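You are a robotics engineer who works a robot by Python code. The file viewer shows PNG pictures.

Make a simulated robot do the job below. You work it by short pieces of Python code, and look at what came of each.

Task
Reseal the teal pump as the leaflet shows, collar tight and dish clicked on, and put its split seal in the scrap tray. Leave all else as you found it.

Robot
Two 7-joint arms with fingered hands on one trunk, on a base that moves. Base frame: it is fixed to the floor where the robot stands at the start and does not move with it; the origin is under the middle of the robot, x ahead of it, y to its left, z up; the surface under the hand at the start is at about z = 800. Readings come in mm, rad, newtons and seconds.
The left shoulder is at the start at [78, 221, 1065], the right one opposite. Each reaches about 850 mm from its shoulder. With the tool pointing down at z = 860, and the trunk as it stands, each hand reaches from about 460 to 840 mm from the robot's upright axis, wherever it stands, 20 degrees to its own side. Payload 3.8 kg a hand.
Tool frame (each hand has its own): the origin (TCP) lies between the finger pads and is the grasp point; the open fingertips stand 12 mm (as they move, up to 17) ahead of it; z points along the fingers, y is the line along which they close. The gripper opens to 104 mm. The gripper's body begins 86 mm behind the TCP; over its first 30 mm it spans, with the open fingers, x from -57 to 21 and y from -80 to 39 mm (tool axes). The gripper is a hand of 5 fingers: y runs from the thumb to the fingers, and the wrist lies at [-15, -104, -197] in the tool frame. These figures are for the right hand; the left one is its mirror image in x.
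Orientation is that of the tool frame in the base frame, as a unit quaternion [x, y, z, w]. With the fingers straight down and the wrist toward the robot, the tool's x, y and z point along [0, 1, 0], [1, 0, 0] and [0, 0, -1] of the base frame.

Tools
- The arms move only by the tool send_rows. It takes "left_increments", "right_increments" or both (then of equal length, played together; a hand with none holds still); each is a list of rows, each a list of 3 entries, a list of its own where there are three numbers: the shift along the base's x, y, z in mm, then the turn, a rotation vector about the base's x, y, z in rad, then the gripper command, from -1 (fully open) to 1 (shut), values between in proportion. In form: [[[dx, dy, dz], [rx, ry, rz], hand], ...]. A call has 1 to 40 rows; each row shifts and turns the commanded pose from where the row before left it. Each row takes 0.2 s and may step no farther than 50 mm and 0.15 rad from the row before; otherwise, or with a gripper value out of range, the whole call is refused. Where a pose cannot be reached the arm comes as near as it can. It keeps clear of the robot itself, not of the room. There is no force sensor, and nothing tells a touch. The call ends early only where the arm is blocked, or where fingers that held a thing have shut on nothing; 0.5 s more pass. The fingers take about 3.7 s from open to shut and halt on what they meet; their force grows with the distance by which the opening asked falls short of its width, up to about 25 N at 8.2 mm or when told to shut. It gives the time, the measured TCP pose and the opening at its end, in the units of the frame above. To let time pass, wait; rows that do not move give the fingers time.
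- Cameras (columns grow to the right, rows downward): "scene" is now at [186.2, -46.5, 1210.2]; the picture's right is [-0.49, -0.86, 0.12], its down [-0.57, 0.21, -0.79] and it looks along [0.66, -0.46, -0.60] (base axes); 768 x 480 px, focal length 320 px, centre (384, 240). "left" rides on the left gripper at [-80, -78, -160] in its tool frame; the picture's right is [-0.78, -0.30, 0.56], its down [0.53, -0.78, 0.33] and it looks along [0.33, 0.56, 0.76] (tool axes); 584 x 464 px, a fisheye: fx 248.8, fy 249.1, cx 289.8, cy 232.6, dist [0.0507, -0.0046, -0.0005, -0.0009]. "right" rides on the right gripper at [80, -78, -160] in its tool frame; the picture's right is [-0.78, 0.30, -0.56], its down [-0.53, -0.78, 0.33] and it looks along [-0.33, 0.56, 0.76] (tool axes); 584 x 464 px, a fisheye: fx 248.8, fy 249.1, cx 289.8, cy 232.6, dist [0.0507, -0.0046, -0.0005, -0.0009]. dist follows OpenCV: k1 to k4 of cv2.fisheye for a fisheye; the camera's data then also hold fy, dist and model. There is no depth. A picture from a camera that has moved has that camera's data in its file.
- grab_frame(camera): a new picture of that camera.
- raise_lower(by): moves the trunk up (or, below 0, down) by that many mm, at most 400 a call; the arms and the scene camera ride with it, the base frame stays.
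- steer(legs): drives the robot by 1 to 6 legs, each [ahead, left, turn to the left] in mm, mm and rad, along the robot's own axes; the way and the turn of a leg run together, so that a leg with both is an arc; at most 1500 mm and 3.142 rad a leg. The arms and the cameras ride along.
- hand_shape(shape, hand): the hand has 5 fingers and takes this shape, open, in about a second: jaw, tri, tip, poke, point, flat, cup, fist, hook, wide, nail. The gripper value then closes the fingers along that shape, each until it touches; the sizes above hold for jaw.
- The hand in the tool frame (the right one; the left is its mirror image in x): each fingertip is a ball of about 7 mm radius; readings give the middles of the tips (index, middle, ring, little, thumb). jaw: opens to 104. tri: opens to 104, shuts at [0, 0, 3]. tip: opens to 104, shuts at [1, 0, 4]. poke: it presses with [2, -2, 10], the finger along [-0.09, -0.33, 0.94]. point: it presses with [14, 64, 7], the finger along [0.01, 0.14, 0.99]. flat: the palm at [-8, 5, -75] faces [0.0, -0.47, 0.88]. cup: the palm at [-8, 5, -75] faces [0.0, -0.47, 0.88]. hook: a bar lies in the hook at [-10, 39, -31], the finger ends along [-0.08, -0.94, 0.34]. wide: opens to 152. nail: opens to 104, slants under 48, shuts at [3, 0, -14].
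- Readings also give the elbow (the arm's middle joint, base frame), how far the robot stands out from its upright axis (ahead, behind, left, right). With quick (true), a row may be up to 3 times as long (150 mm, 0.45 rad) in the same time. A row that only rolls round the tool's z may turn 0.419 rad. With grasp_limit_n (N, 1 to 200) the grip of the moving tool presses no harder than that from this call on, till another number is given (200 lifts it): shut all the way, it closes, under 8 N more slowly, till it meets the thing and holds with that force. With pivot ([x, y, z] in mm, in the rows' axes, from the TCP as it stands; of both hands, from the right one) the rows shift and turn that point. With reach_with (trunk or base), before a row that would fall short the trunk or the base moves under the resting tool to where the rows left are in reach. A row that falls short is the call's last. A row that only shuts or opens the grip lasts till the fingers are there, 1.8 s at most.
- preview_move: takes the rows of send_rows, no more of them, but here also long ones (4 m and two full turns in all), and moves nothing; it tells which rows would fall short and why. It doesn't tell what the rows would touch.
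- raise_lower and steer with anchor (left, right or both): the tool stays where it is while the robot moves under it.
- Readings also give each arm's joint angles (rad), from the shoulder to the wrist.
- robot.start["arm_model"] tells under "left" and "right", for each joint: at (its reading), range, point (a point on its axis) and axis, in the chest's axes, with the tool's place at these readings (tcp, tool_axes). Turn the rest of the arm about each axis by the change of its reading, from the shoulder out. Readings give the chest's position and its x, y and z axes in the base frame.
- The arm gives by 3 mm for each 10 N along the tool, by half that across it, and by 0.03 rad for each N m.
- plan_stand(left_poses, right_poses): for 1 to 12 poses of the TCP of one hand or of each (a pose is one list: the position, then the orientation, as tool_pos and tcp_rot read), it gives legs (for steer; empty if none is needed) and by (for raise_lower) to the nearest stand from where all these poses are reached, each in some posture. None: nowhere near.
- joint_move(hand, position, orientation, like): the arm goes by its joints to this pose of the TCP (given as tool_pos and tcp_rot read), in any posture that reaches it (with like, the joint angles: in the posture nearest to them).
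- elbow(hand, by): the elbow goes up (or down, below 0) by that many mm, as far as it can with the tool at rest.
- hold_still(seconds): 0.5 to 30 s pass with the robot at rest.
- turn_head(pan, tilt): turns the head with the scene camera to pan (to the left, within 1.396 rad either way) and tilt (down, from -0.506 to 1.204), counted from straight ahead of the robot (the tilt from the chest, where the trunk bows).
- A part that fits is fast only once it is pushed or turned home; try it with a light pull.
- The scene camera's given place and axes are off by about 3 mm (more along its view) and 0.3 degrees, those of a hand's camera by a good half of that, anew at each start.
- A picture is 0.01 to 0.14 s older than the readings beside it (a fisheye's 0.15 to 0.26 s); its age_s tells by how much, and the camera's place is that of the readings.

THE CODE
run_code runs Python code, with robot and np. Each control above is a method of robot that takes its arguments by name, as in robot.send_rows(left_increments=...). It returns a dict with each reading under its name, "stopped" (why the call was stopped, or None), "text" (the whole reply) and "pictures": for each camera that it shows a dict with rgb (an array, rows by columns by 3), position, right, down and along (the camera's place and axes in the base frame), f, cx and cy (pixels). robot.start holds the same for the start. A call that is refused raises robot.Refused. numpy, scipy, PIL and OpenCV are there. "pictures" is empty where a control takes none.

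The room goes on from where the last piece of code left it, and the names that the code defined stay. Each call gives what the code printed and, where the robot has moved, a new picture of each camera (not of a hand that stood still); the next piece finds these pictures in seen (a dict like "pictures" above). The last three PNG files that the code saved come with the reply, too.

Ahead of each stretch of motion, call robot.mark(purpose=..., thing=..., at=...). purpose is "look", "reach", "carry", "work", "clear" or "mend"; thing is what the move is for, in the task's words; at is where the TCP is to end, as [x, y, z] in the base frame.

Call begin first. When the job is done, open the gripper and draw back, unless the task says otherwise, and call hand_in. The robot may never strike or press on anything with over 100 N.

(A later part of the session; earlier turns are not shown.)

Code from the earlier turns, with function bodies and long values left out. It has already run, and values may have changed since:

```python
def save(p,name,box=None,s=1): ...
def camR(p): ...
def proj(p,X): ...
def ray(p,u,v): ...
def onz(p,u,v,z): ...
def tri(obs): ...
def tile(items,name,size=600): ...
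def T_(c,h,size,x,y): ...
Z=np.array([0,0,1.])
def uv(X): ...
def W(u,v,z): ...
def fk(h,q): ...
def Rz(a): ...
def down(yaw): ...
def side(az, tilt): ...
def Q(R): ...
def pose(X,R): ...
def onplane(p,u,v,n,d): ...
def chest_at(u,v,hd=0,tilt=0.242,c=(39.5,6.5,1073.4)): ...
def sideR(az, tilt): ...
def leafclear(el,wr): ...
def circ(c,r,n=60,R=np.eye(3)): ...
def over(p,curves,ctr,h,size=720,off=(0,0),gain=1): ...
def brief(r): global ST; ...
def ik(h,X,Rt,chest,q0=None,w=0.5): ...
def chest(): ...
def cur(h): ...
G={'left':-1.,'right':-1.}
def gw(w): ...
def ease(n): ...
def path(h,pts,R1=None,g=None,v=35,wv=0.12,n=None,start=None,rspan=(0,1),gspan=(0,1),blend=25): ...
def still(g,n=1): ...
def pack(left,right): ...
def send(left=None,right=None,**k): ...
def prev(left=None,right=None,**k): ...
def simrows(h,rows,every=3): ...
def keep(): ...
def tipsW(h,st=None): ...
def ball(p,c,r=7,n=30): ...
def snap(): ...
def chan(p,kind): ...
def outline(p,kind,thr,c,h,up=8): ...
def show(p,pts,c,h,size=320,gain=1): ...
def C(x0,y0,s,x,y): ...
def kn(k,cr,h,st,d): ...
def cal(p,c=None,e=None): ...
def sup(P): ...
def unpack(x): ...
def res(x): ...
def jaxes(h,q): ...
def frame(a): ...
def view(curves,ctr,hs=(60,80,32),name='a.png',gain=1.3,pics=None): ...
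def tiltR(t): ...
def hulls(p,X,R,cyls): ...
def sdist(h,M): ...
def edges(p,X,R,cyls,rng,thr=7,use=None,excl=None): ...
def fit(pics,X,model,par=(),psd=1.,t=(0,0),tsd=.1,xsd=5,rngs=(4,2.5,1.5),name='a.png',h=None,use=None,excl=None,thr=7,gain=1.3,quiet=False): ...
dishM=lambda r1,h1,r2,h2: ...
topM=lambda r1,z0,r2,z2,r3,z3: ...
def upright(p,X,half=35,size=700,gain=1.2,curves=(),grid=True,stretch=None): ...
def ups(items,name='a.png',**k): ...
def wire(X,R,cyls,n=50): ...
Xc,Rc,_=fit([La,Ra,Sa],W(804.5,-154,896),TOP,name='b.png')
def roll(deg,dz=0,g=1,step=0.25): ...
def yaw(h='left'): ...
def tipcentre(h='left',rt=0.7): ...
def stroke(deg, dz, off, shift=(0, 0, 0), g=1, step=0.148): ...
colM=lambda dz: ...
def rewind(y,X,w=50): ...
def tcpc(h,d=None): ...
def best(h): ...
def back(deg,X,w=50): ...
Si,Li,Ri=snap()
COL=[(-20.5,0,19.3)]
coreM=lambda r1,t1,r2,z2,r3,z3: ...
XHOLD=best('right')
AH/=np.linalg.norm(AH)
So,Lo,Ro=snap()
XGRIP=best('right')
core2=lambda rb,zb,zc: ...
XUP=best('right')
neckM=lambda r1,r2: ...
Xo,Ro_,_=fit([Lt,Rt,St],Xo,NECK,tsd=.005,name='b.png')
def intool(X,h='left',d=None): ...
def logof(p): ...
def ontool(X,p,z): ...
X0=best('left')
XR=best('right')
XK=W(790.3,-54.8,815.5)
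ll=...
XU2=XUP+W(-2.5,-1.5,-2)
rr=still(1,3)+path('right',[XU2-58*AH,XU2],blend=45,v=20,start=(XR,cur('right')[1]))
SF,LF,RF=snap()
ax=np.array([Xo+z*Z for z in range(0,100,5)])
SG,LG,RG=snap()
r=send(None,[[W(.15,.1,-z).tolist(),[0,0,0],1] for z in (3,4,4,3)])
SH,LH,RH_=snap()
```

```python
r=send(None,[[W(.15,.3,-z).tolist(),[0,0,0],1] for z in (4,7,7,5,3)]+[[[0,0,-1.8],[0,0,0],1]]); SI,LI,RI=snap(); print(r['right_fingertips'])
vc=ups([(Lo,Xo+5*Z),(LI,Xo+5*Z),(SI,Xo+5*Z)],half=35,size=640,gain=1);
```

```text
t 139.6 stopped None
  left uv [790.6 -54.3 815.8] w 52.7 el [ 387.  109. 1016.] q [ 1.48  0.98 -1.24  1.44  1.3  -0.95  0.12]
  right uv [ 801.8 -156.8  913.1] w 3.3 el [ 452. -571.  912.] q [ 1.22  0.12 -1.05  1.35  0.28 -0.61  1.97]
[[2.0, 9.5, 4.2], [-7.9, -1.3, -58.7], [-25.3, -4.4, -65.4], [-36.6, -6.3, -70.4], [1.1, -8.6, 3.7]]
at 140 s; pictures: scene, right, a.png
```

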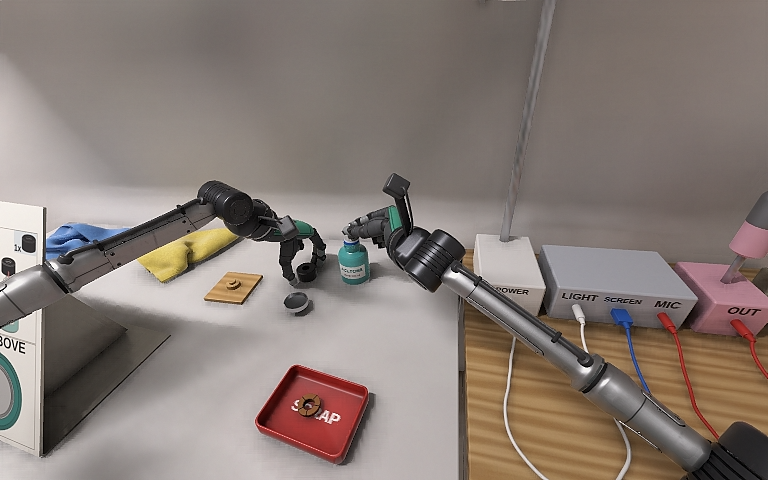

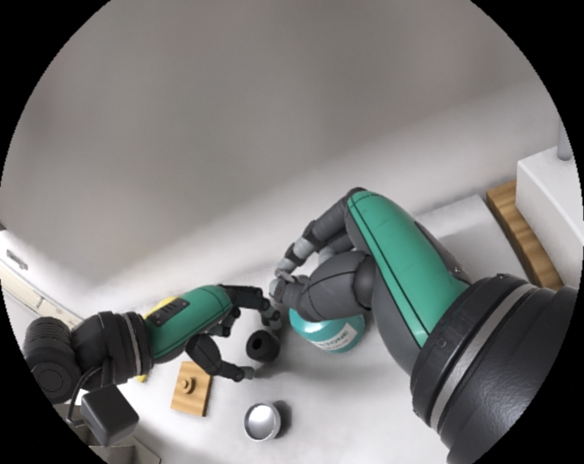

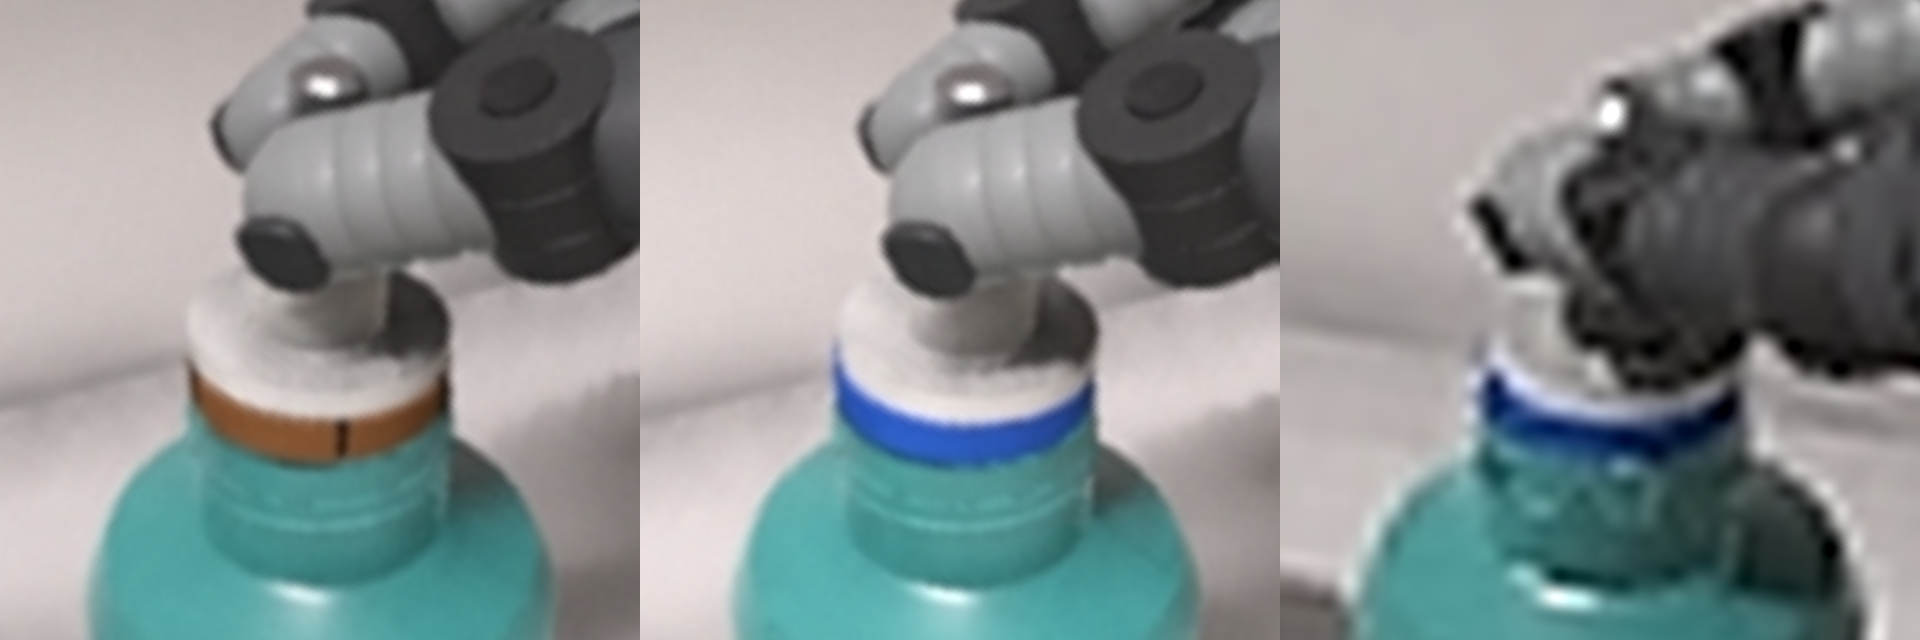

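```python
robot.mark(purpose='clear',thing='pump core',at=cur('right')[0].tolist())
r=send(None,still(gw(26)))
r=robot.hand_shape(shape='jaw',hand='right'); G['right']=-1; brief(r); SJ,LJ,RJ=snap()
NECK2=[(-3,0,14.6),(0,11,7.1),(11,28.6,3.85),(-26,-3,14.7)]
Xf,Rf_,_=fit([LJ,RJ,SJ],W(803.5,-152.5,893),NECK2,thr=3.5,tsd=.02)
P,R_=tcpc('left'); X,_,_=fit([LJ],P+R_@[0,0,-3.7],COL,tsd=.002,xsd=2,name=None,thr=3.5); ct=ontool(X,LJ,-3.7); print(ct,uv(P),uv(XHOLD),uv(best('right')))
```

```text
t 141.3 stopped None
  left uv [790.6 -54.3 815.7] w 52.7 el [ 387.  109. 1016.] q [ 1.48  0.98 -1.24  1.44  1.3  -0.95  0.12]
  right uv [ 801.9 -156.7  912.7] w 25.8 el [ 453. -568.  913.] q [ 1.22  0.12 -1.05  1.35  0.28 -0.61  1.97]
t 142.2 stopped None
  left uv [790.6 -54.3 815.7] w 52.7 el [ 387.  109. 1016.] q [ 1.48  0.98 -1.24  1.44  1.3  -0.95  0.12]
  right uv [ 801.9 -156.6  912.7] w 95.1 el [ 453. -568.  913.] q [ 1.22  0.12 -1.05  1.35  0.28 -0.61  1.97]
fit uv [ 804.53 -151.86  892.46] +- [0.11 0.06 0.1 ] tilt deg [-0.91  1.81] +- [0.26 0.16] par [-0.01  0.02 -0.03]
fit uv [790.43 -54.38 819.11] +- [0.57 0.28 0.9 ] tilt deg [-0.01  0.02] +- [0.11 0.11] par [-0.02]
[-0.    0.68 -3.7 ] [789.69 -54.16 815.57] [ 801.93 -158.96  848.39] [ 801.47 -156.51  912.87]
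at 142 s; pictures: scene, right, a.png
```

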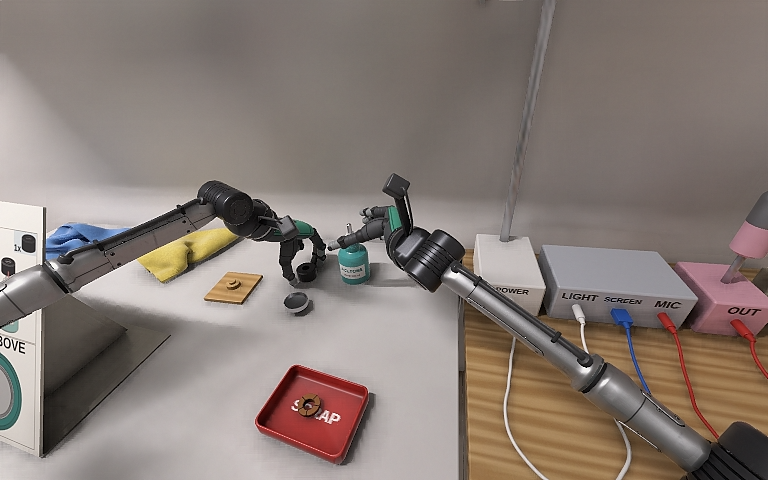

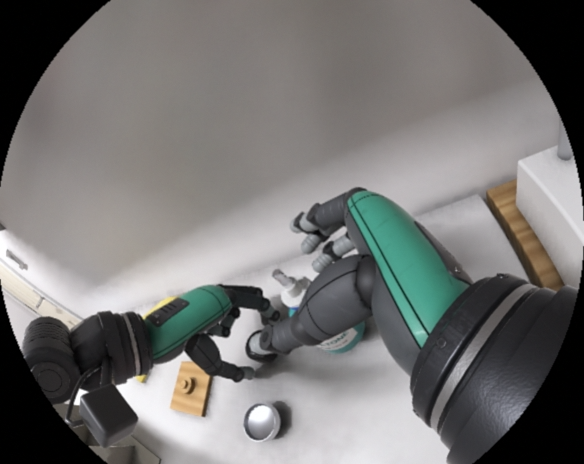

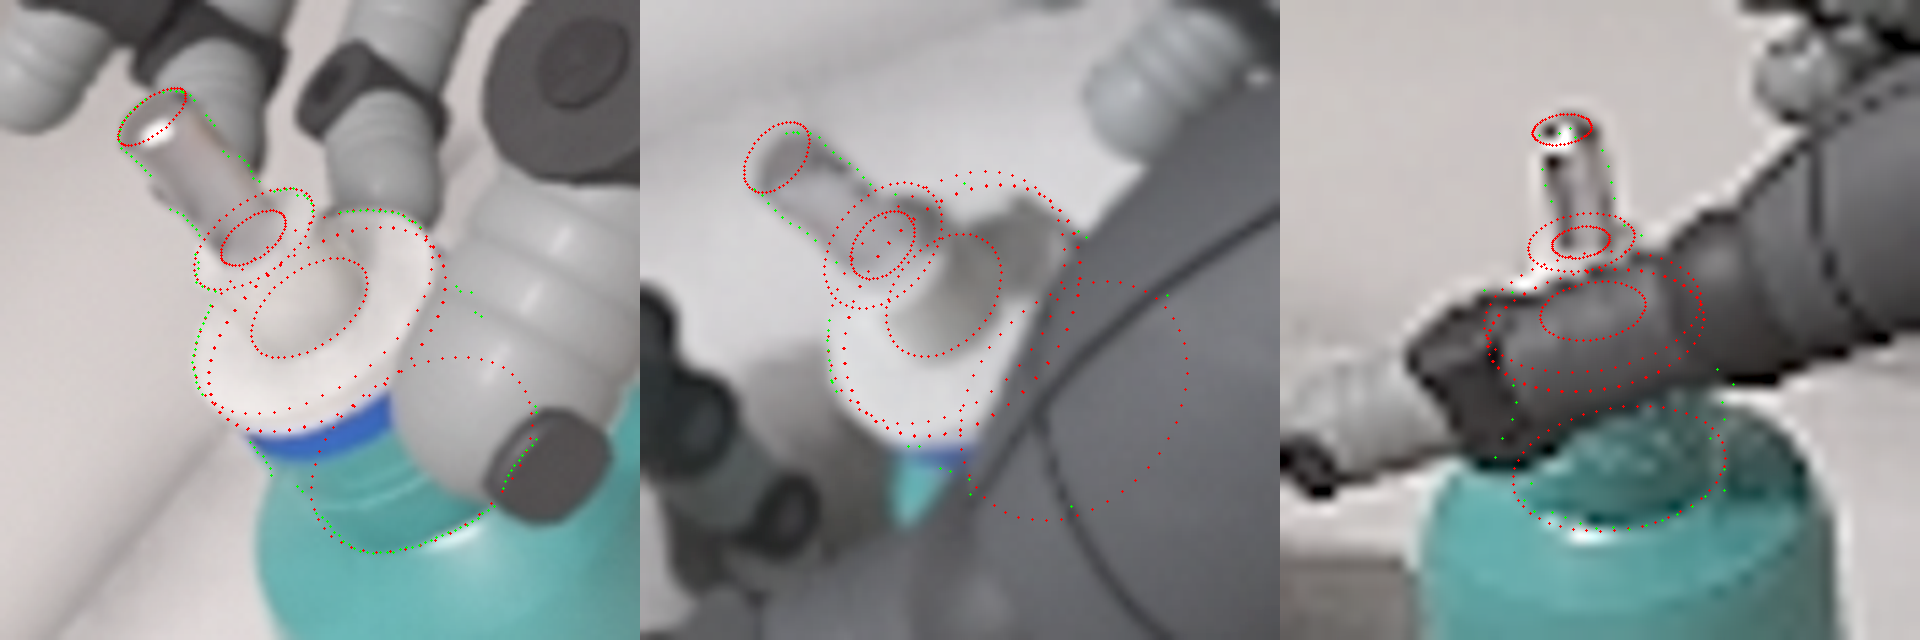

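```python
XH2=W(801.2,-157.3,848.8)
robot.mark(purpose='reach',thing='bottle (right hand) and collar (left hand)',at=XH2.tolist())
rr=still(-1,2)+path('right',[XH2],g=gw(76),gspan=(.3,1),v=16,start=(best('right'),cur('right')[1]))
ll=[[(R_@np.array([-.9,.9,0])).tolist(),[0,0,0],gw(48)]]
r=send(ll,rr); print(r['right_fingertips']); SK,LK,RK=snap()
Xf,Rf_,_=fit([LK,RK,SK],W(803.5,-152.5,893),NECK2,thr=3.5,tsd=.02,name=None); print(intool(Xf-44*Z,'right'))
r=send(still(1),still(1),grasp_limit_n=200); print(r['right_fingertips'],r['left_fingertips'],tipcentre()); SL,LL,RL_=snap()
Xf,Rf_,_=fit([LL,RL_,SL],Xf,NECK2,thr=3.5,tsd=.02)
vc=ups([(LL,Xf),(RL_,Xf)],'b.png',half=40,size=700,gain=1);
```

```text
t 144.5 stopped None
  left uv [790.7 -56.1 816.6] w 47.9 el [ 389.  108. 1012.] q [ 1.48  0.97 -1.24  1.44  1.3  -0.95  0.12]
  right uv [ 801.8 -157.5  848.5] w 75.2 el [ 432. -560.  886.] q [ 1.11  0.09 -1.05  1.25  0.15 -0.48  2.  ]
[[5.8, 43.8, 4.7], [-10.1, 47.2, 4.3], [-27.2, 46.3, 0.1], [-41.7, 41.9, -12.8], [-0.2, -44.9, 3.4]]
fit uv [ 803.35 -152.4   892.77] +- [0.06 0.04 0.07] tilt deg [-0.73  1.17] +- [0.16 0.12] par [-0.17  0.06 -0.12]
[2.04 1.87 4.72]
t 146.2 stopped None
  left uv [790.7 -56.1 816.8] w 29.6 el [ 389.  108. 1012.] q [ 1.48  0.97 -1.24  1.44  1.3  -0.95  0.12]
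  right uv [ 801.6 -157.3  848.9] w 47.2 el [ 432. -560.  886.] q [ 1.11  0.09 -1.05  1.25  0.15 -0.48  2.  ]
[[6.0, 31.9, 3.9], [-11.4, 33.2, 3.1], [-28.0, 30.7, -0.5], [-42.7, 39.4, -12.6], [0.3, -32.2, 3.0]] [[-9.4, 21.2, 3.4], [9.2, 21.7, 4.7], [25.5, -7.3, -61.3], [36.2, -8.0, -66.9], [-0.1, -24.1, 3.3]] [ 0.48 -0.01 23.4 ]
fit uv [ 803.84 -152.76  893.22] +- [0.06 0.04 0.07] tilt deg [0.19 1.15] +- [0.17 0.12] par [-0.09  0.03 -0.12]
at 146 s; pictures: scene, right, left, a.png, b.png
```

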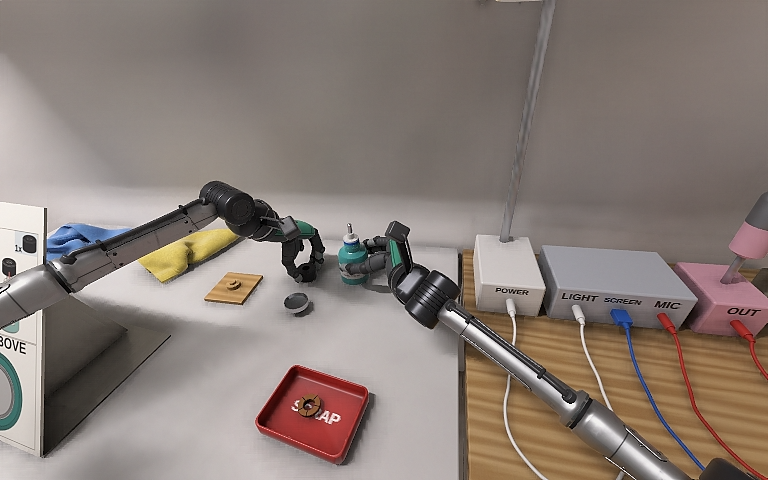

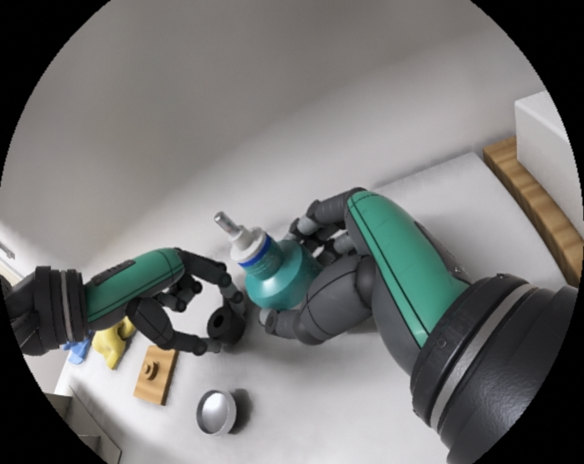

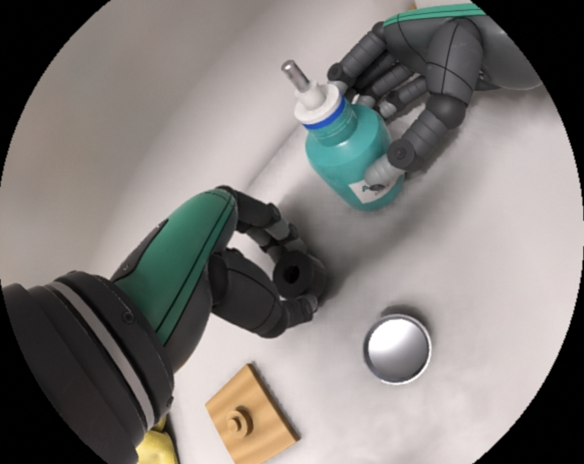

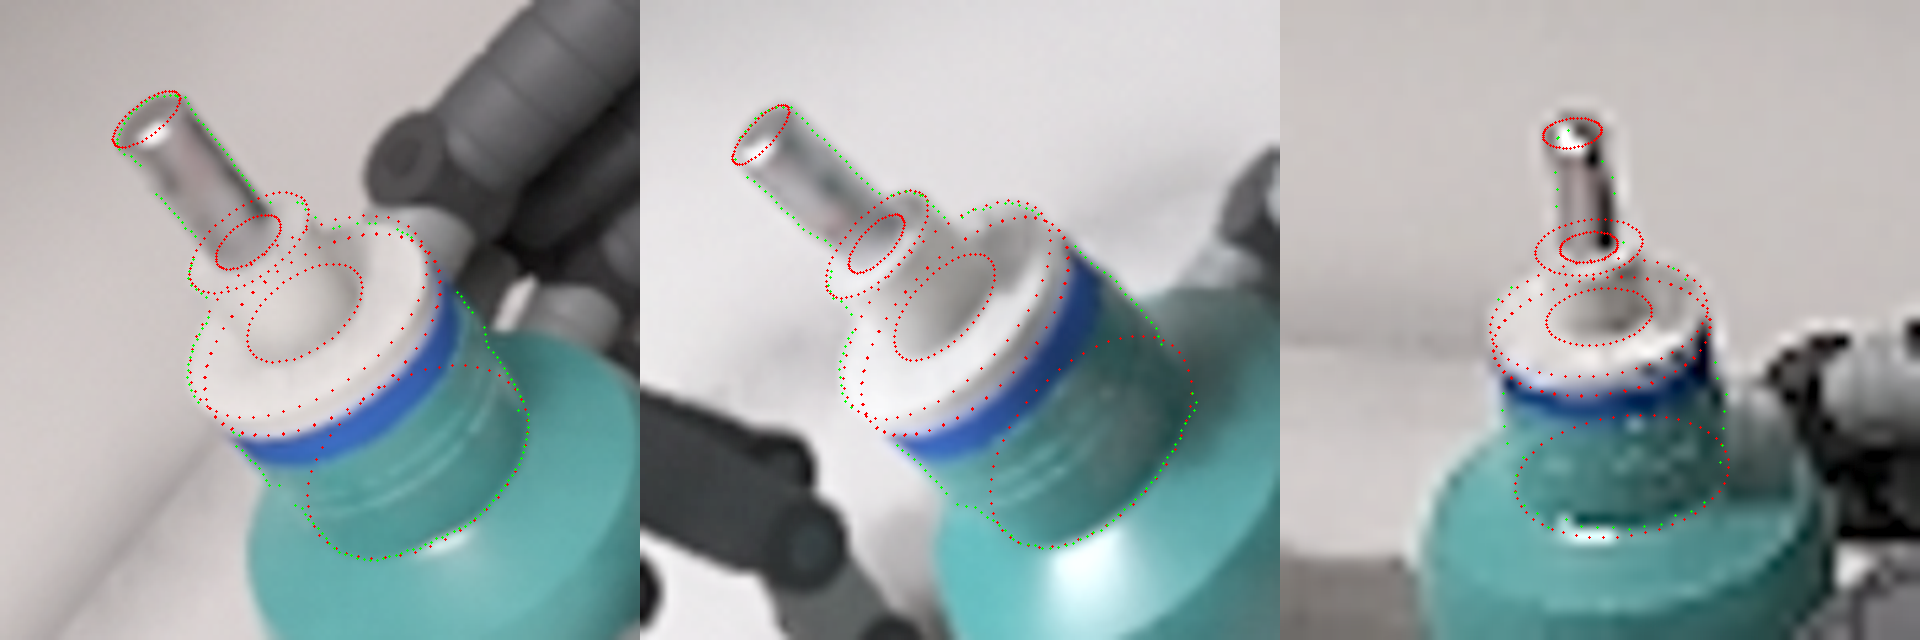

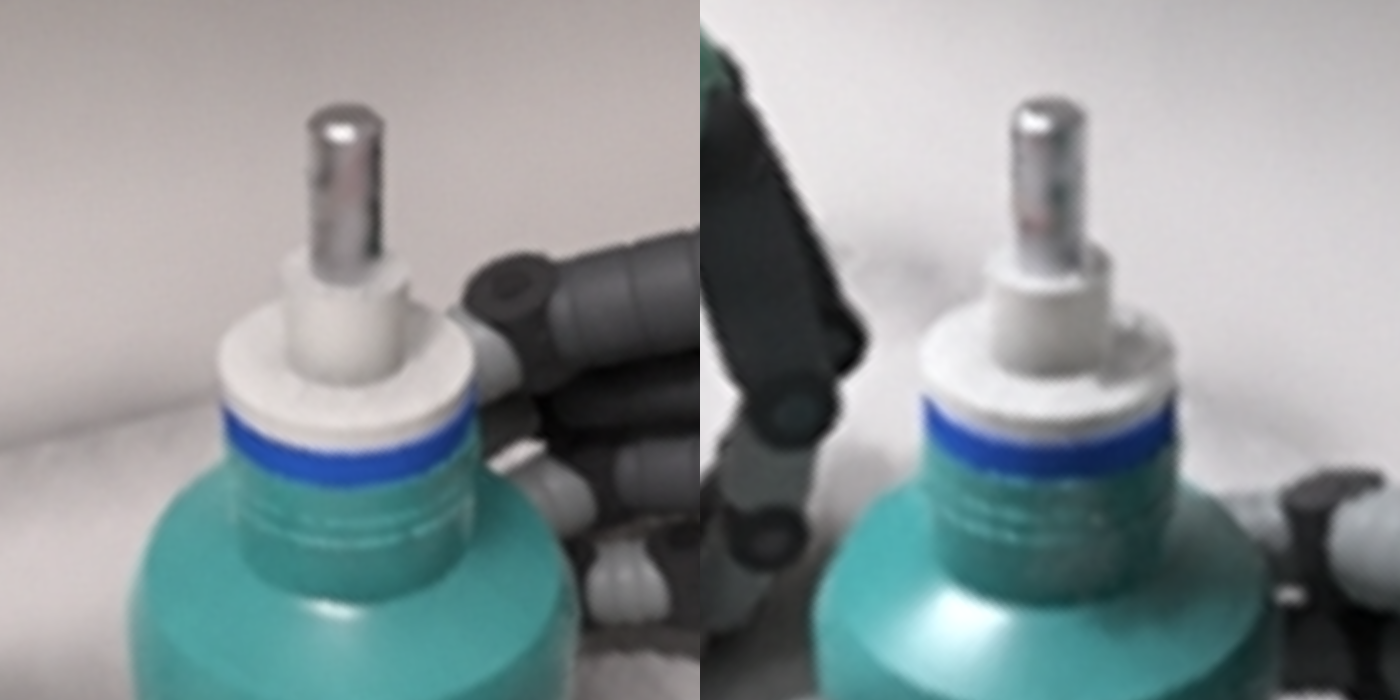

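```python
X0=best('left'); XA=W(804.2,-152.6,947.5)
ll=path('left',[X0+100*Z,W(800,-110,956),XA],down(70),blend=50,v=30,wv=0.145,rspan=(0.2,1),start=(X0,cur('left')[1]))
prev(ll)
robot.mark(purpose='carry',thing='collar',at=(XA-45*Z).tolist())
r=send(ll); SM,LM,RM=snap(); print(r['left_fingertips'],tipcentre(),yaw(),uv(tcpc('left')[0]))
Xk,Rk_,_=fit([LM,RM,SM],best('left')+3*Z,COL,h=60,name='b.png')
ax=np.array([Xf+z*Z for z in range(-30,65,3)])
vc=ups([(LM,Xf+20*Z),(RM,Xf+20*Z),(SM,Xf+20*Z)],half=53.3,size=640,gain=1.4,curves=[ax]);
```

```text
every row is in reach
left fingertips at the last pose, as now bent (base frame): [[724.0, -408.0, 944.0], [710.0, -396.0, 944.0], [679.0, -408.0, 1008.0], [670.0, -402.0, 1014.0], [687.0, -437.0, 944.0]]
t 149.8 stopped None
  left uv [ 804.2 -152.3  948.5] w 28.1 el [ 494.  -56. 1075.] q [ 1.82  0.31 -1.31  1.03  0.78 -1.97  1.73]
  right uv [ 801.7 -157.4  848.7] w 46.1 el [ 433. -563.  889.] q [ 1.11  0.09 -1.05  1.26  0.15 -0.48  2.  ]
[[-8.6, 21.1, 4.5], [9.2, 21.7, 4.7], [24.7, -4.0, -64.8], [36.9, -5.6, -70.2], [-0.2, -22.9, 3.1]] [ 1.    0.5  22.73] (np.float64(70.1), array([-0.23, -0.  ])) [ 804.38 -151.13  947.03]
fit uv [ 802.68 -152.03  952.45] +- [0.11 0.11 0.06] tilt deg [ 0.28 -0.69] +- [0.31 0.28] par [-0.32  0.    0.04]
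at 150 s; pictures: scene, left, b.png, a.png
```

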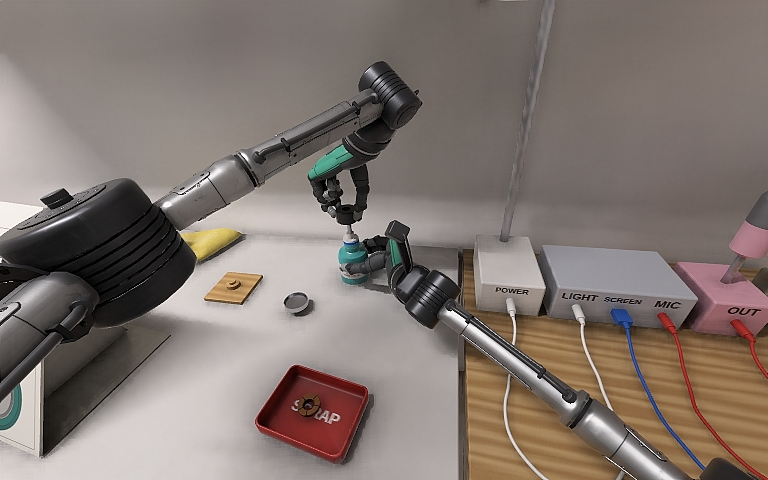

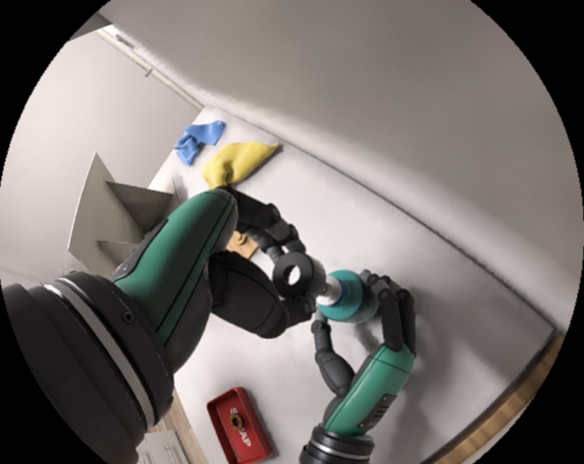

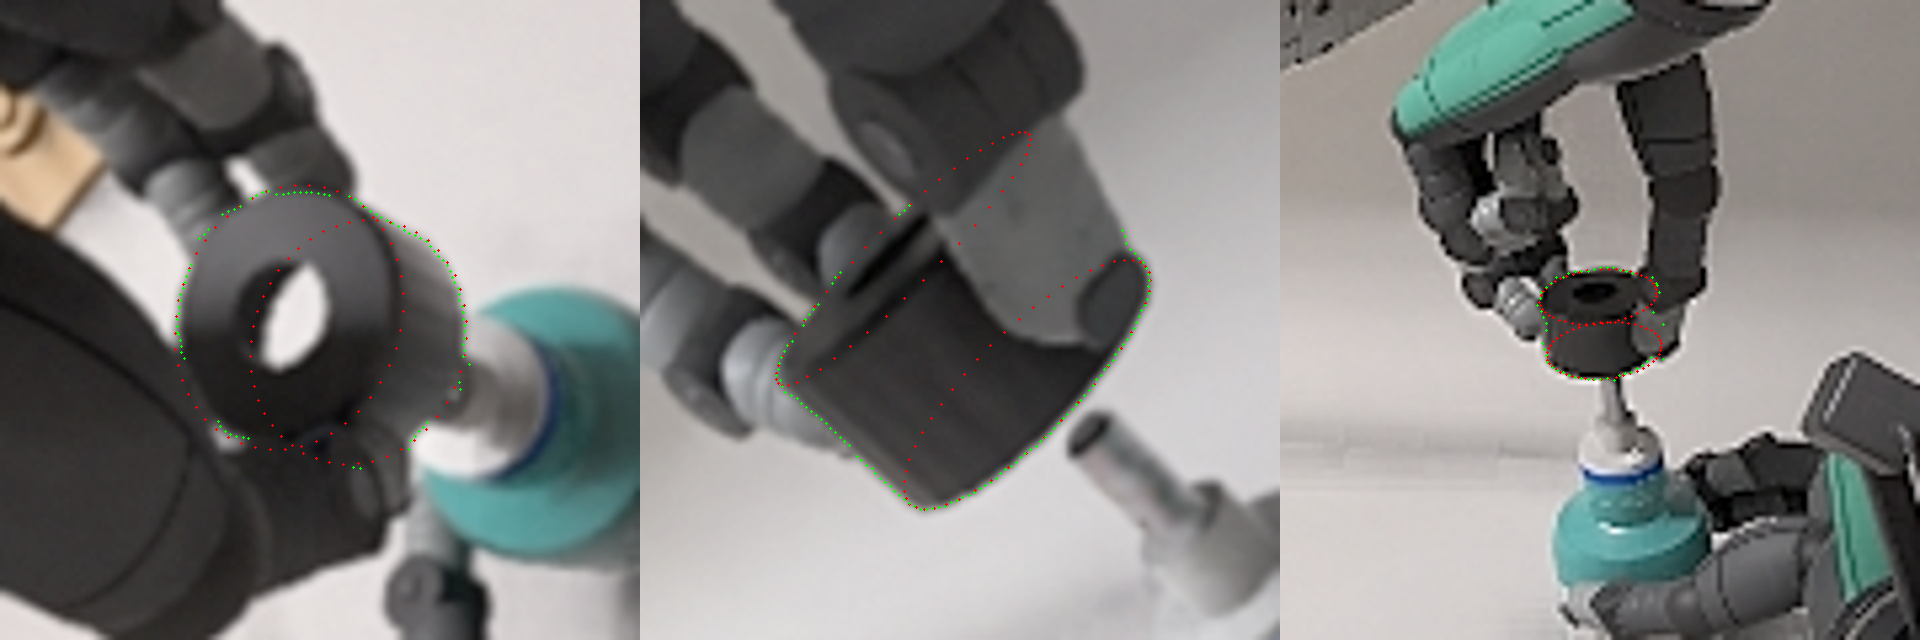

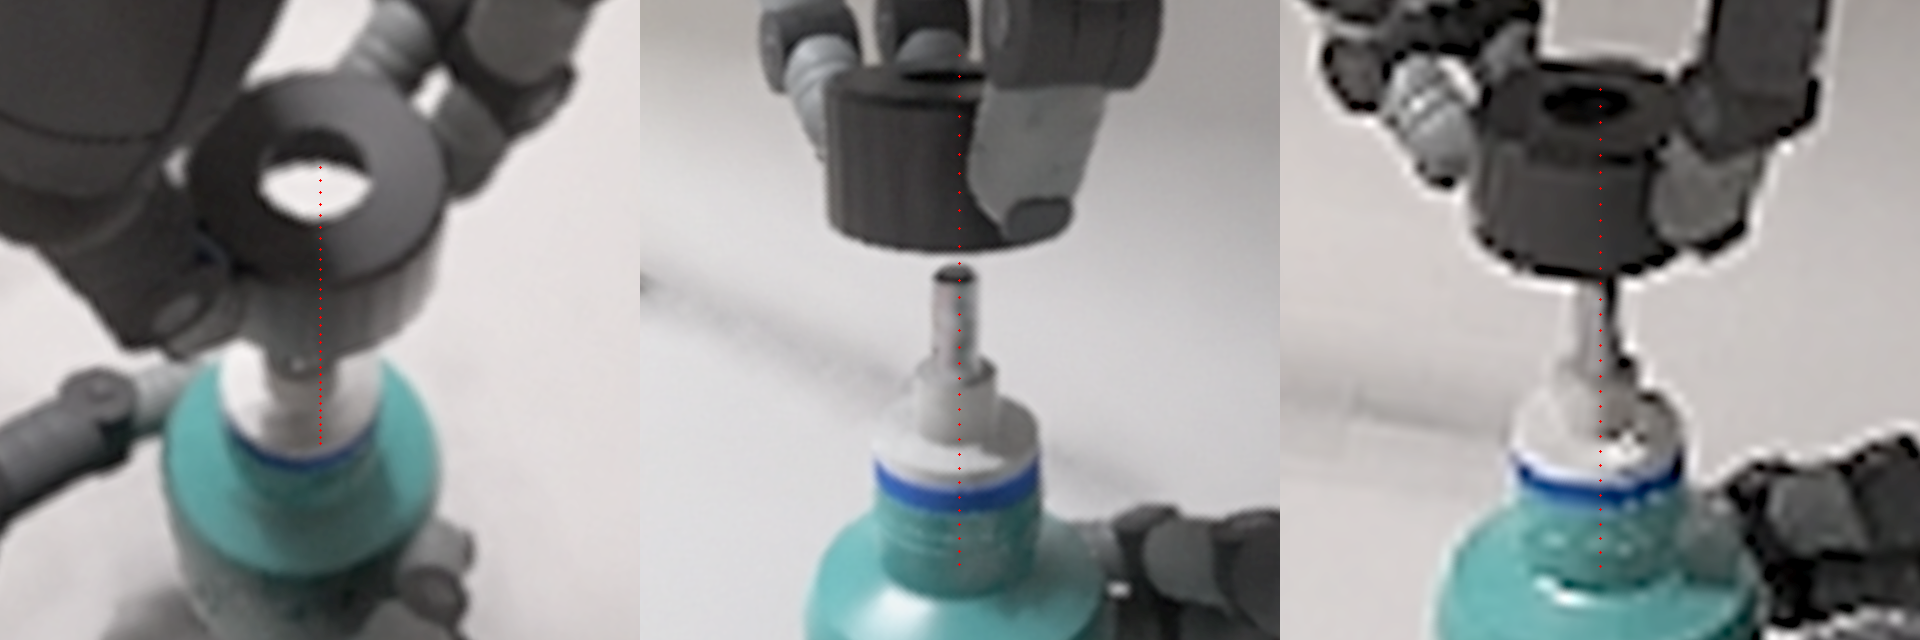

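```python
r=send([[W(-.5,-1.4,-3).tolist(),[0,0,0],1],[W(-.4,-1.2,-7).tolist(),[0,0,0],1]]+[[[0,0,-z],[0,0,0],1] for z in (10,9,5,2)]); SN,LN,RN=snap(); print(uv(tcpc('left')[0]))
vc=ups([(LN,Xf+5*Z),(RN,Xf+5*Z),(SN,Xf+5*Z)],half=40,size=640,gain=1.6,curves=[ax]);
```

```text
t 151.3 stopped None
  left uv [ 801.9 -155.3  911.3] w 28.1 el [ 494.  -54. 1054.] q [ 1.75  0.32 -1.31  1.07  0.76 -1.94  1.77]
  right uv [ 801.7 -157.4  848.7] w 46.1 el [ 437. -564.  887.] q [ 1.11  0.09 -1.05  1.26  0.15 -0.48  2.  ]
[ 803.27 -154.83  911.93]
at 151 s; pictures: scene, left, a.png
```

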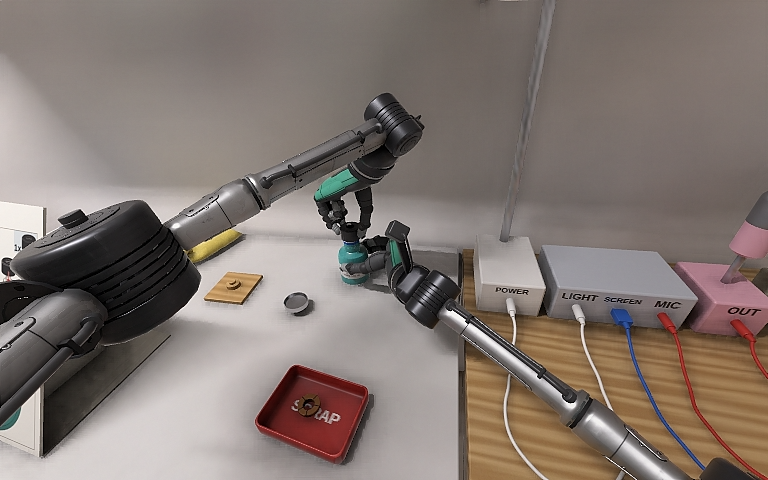

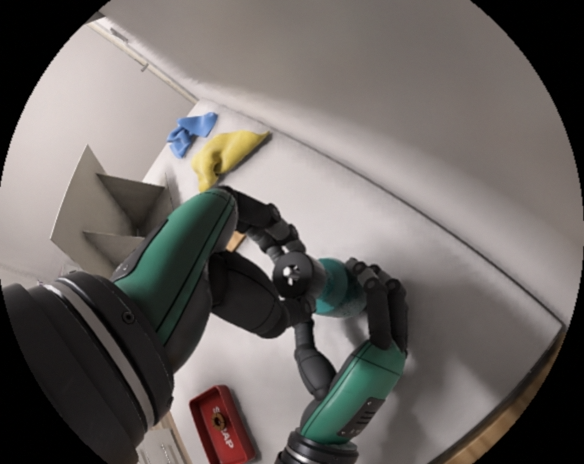

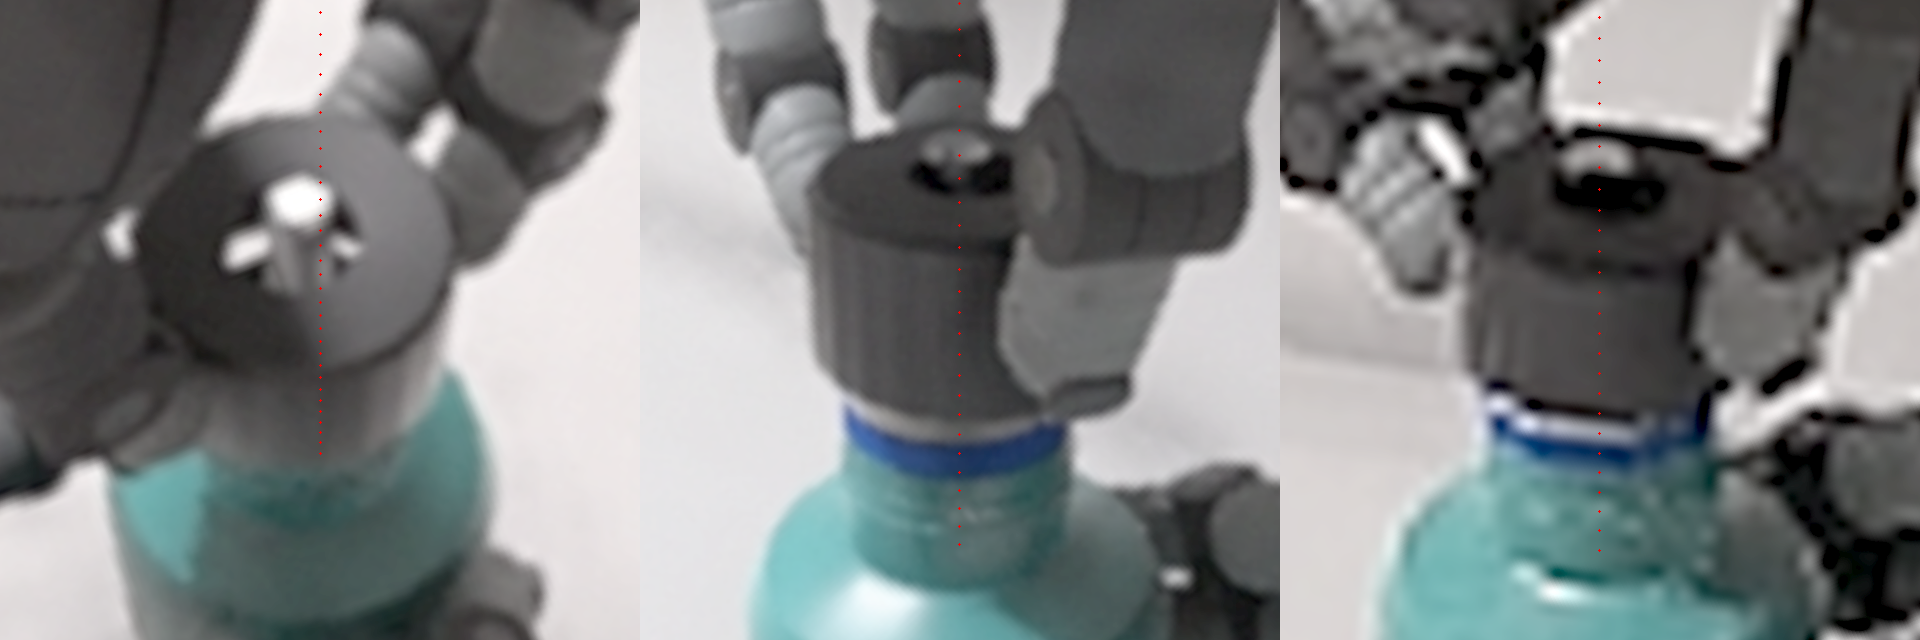

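```python
r=send([[W(.2,1.5,-1).tolist(),[0,0,0],1]]+[[[0,0,-z],[0,0,0],1] for z in (2.5,3.5,3.5,2.5)]); SO,LO,RO=snap(); print(uv(tcpc('left')[0]),uv(tcpc('right')[0]))
vc=ups([(LO,Xf+5*Z),(RO,Xf+5*Z),(SO,Xf+5*Z)],half=40,size=640,gain=1.6,curves=[ax]);
ups([(Ri,Xc-20*Z),(RO,Xc-20*Z)],'b.png',half=50,gain=1.6);
```

```text
t 153.2 stopped None
  left uv [ 803.7 -153.6  898.1] w 28.1 el [ 492.  -48. 1051.] q [ 1.74  0.33 -1.34  1.07  0.78 -1.92  1.79]
  right uv [ 801.9 -157.1  848.9] w 46.1 el [ 434. -558.  888.] q [ 1.11  0.09 -1.05  1.25  0.16 -0.48  2.  ]
[ 804.19 -152.53  897.42] [ 800.2  -156.52  848.9 ]
at 153 s; pictures: scene, left, a.png, b.png
```

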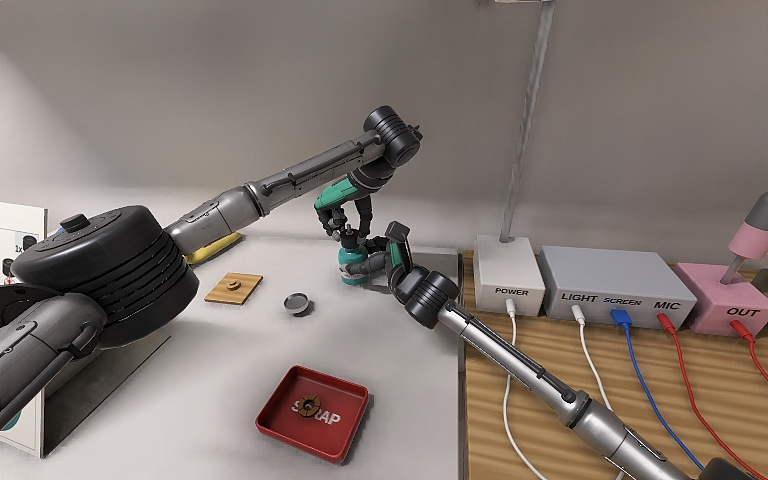

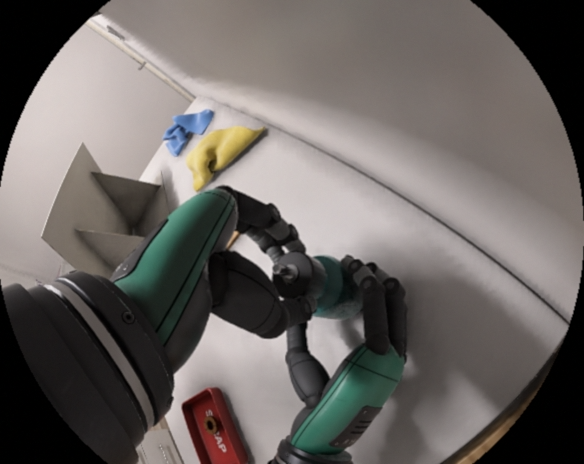

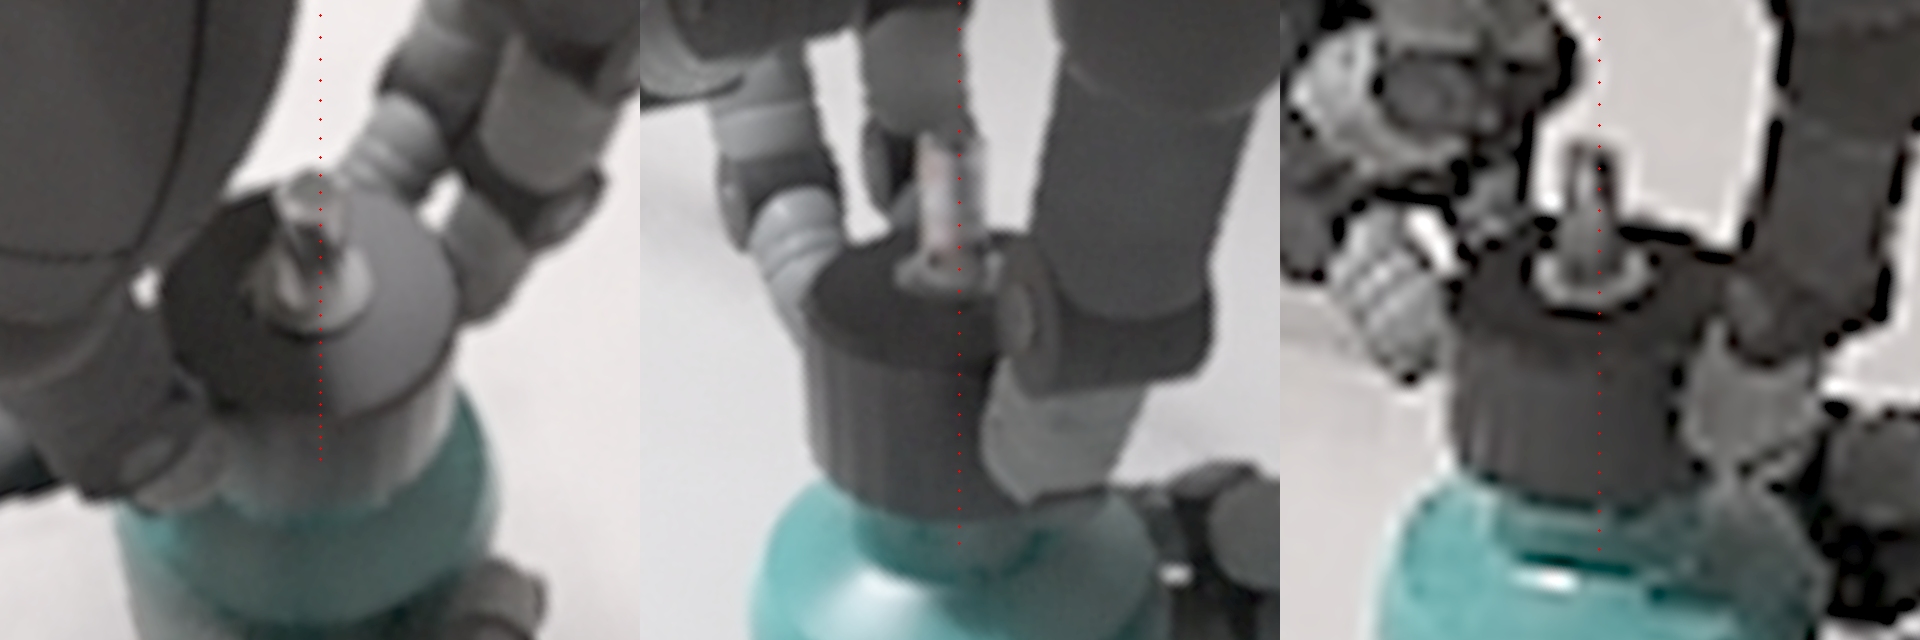

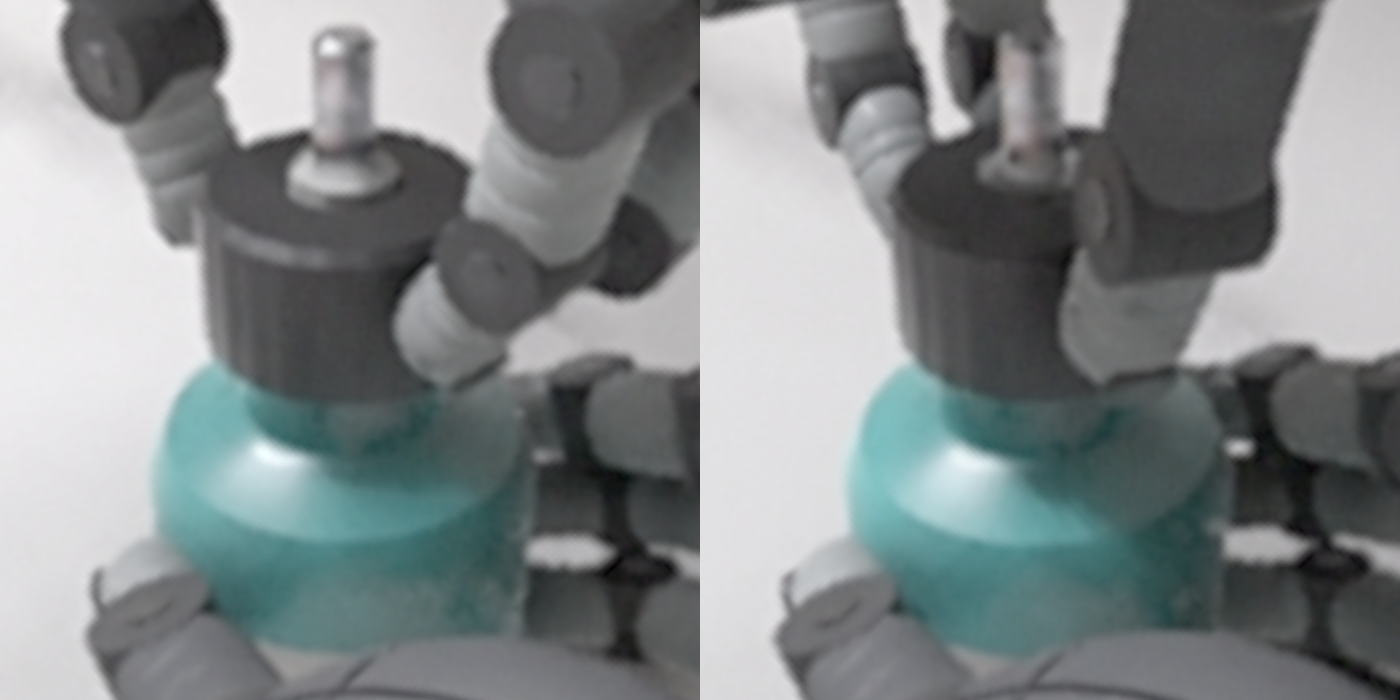

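```python
robot.mark(purpose='work',thing='collar',at=(cur('left')[0]-3*Z).tolist())
r=send([[[0,0,-1.5],[0,0,0],1]]+stroke(-150,-2.0,(0.8,0.3))); SP,LP,RP=snap(); print(uv(tcpc('left')[0]),r['left_fingertips'],yaw(),tipcentre())
fit([LP,RP,SP],W(803.8,-152.8,896),colM,(5.5,),psd=2,h=70);
ups([(Ri,Xc-20*Z),(RP,Xc-20*Z)],'b.png',half=50,gain=1.6);
```

```text
t 157.9 stopped None
  left uv [ 802.3 -153.5  895.8] w 28.5 el [ 474.   -2. 1042.] q [ 1.67  0.5  -1.09  0.78  1.77 -1.49 -1.14]
  right uv [ 801.8 -155.5  848.2] w 44.6 el [ 434. -559.  890.] q [ 1.11  0.09 -1.05  1.25  0.15 -0.48  2.  ]
[ 800.67 -153.54  896.87] [[-7.6, 21.2, 4.0], [7.6, 22.8, 4.0], [24.7, -4.0, -64.8], [36.9, -5.6, -70.2], [0.8, -22.9, 3.1]] (np.float64(-79.5), array([-0.23,  0.41])) [ 2.25  0.59 22.84]
fit uv [ 803.29 -152.83  895.15] +- [0.09 0.08 0.18] tilt deg [-0.94  0.63] +- [0.41 0.41] par [ 5.4  -0.15 -0.13  0.01]
at 158 s; pictures: scene, left, a.png, b.png
```

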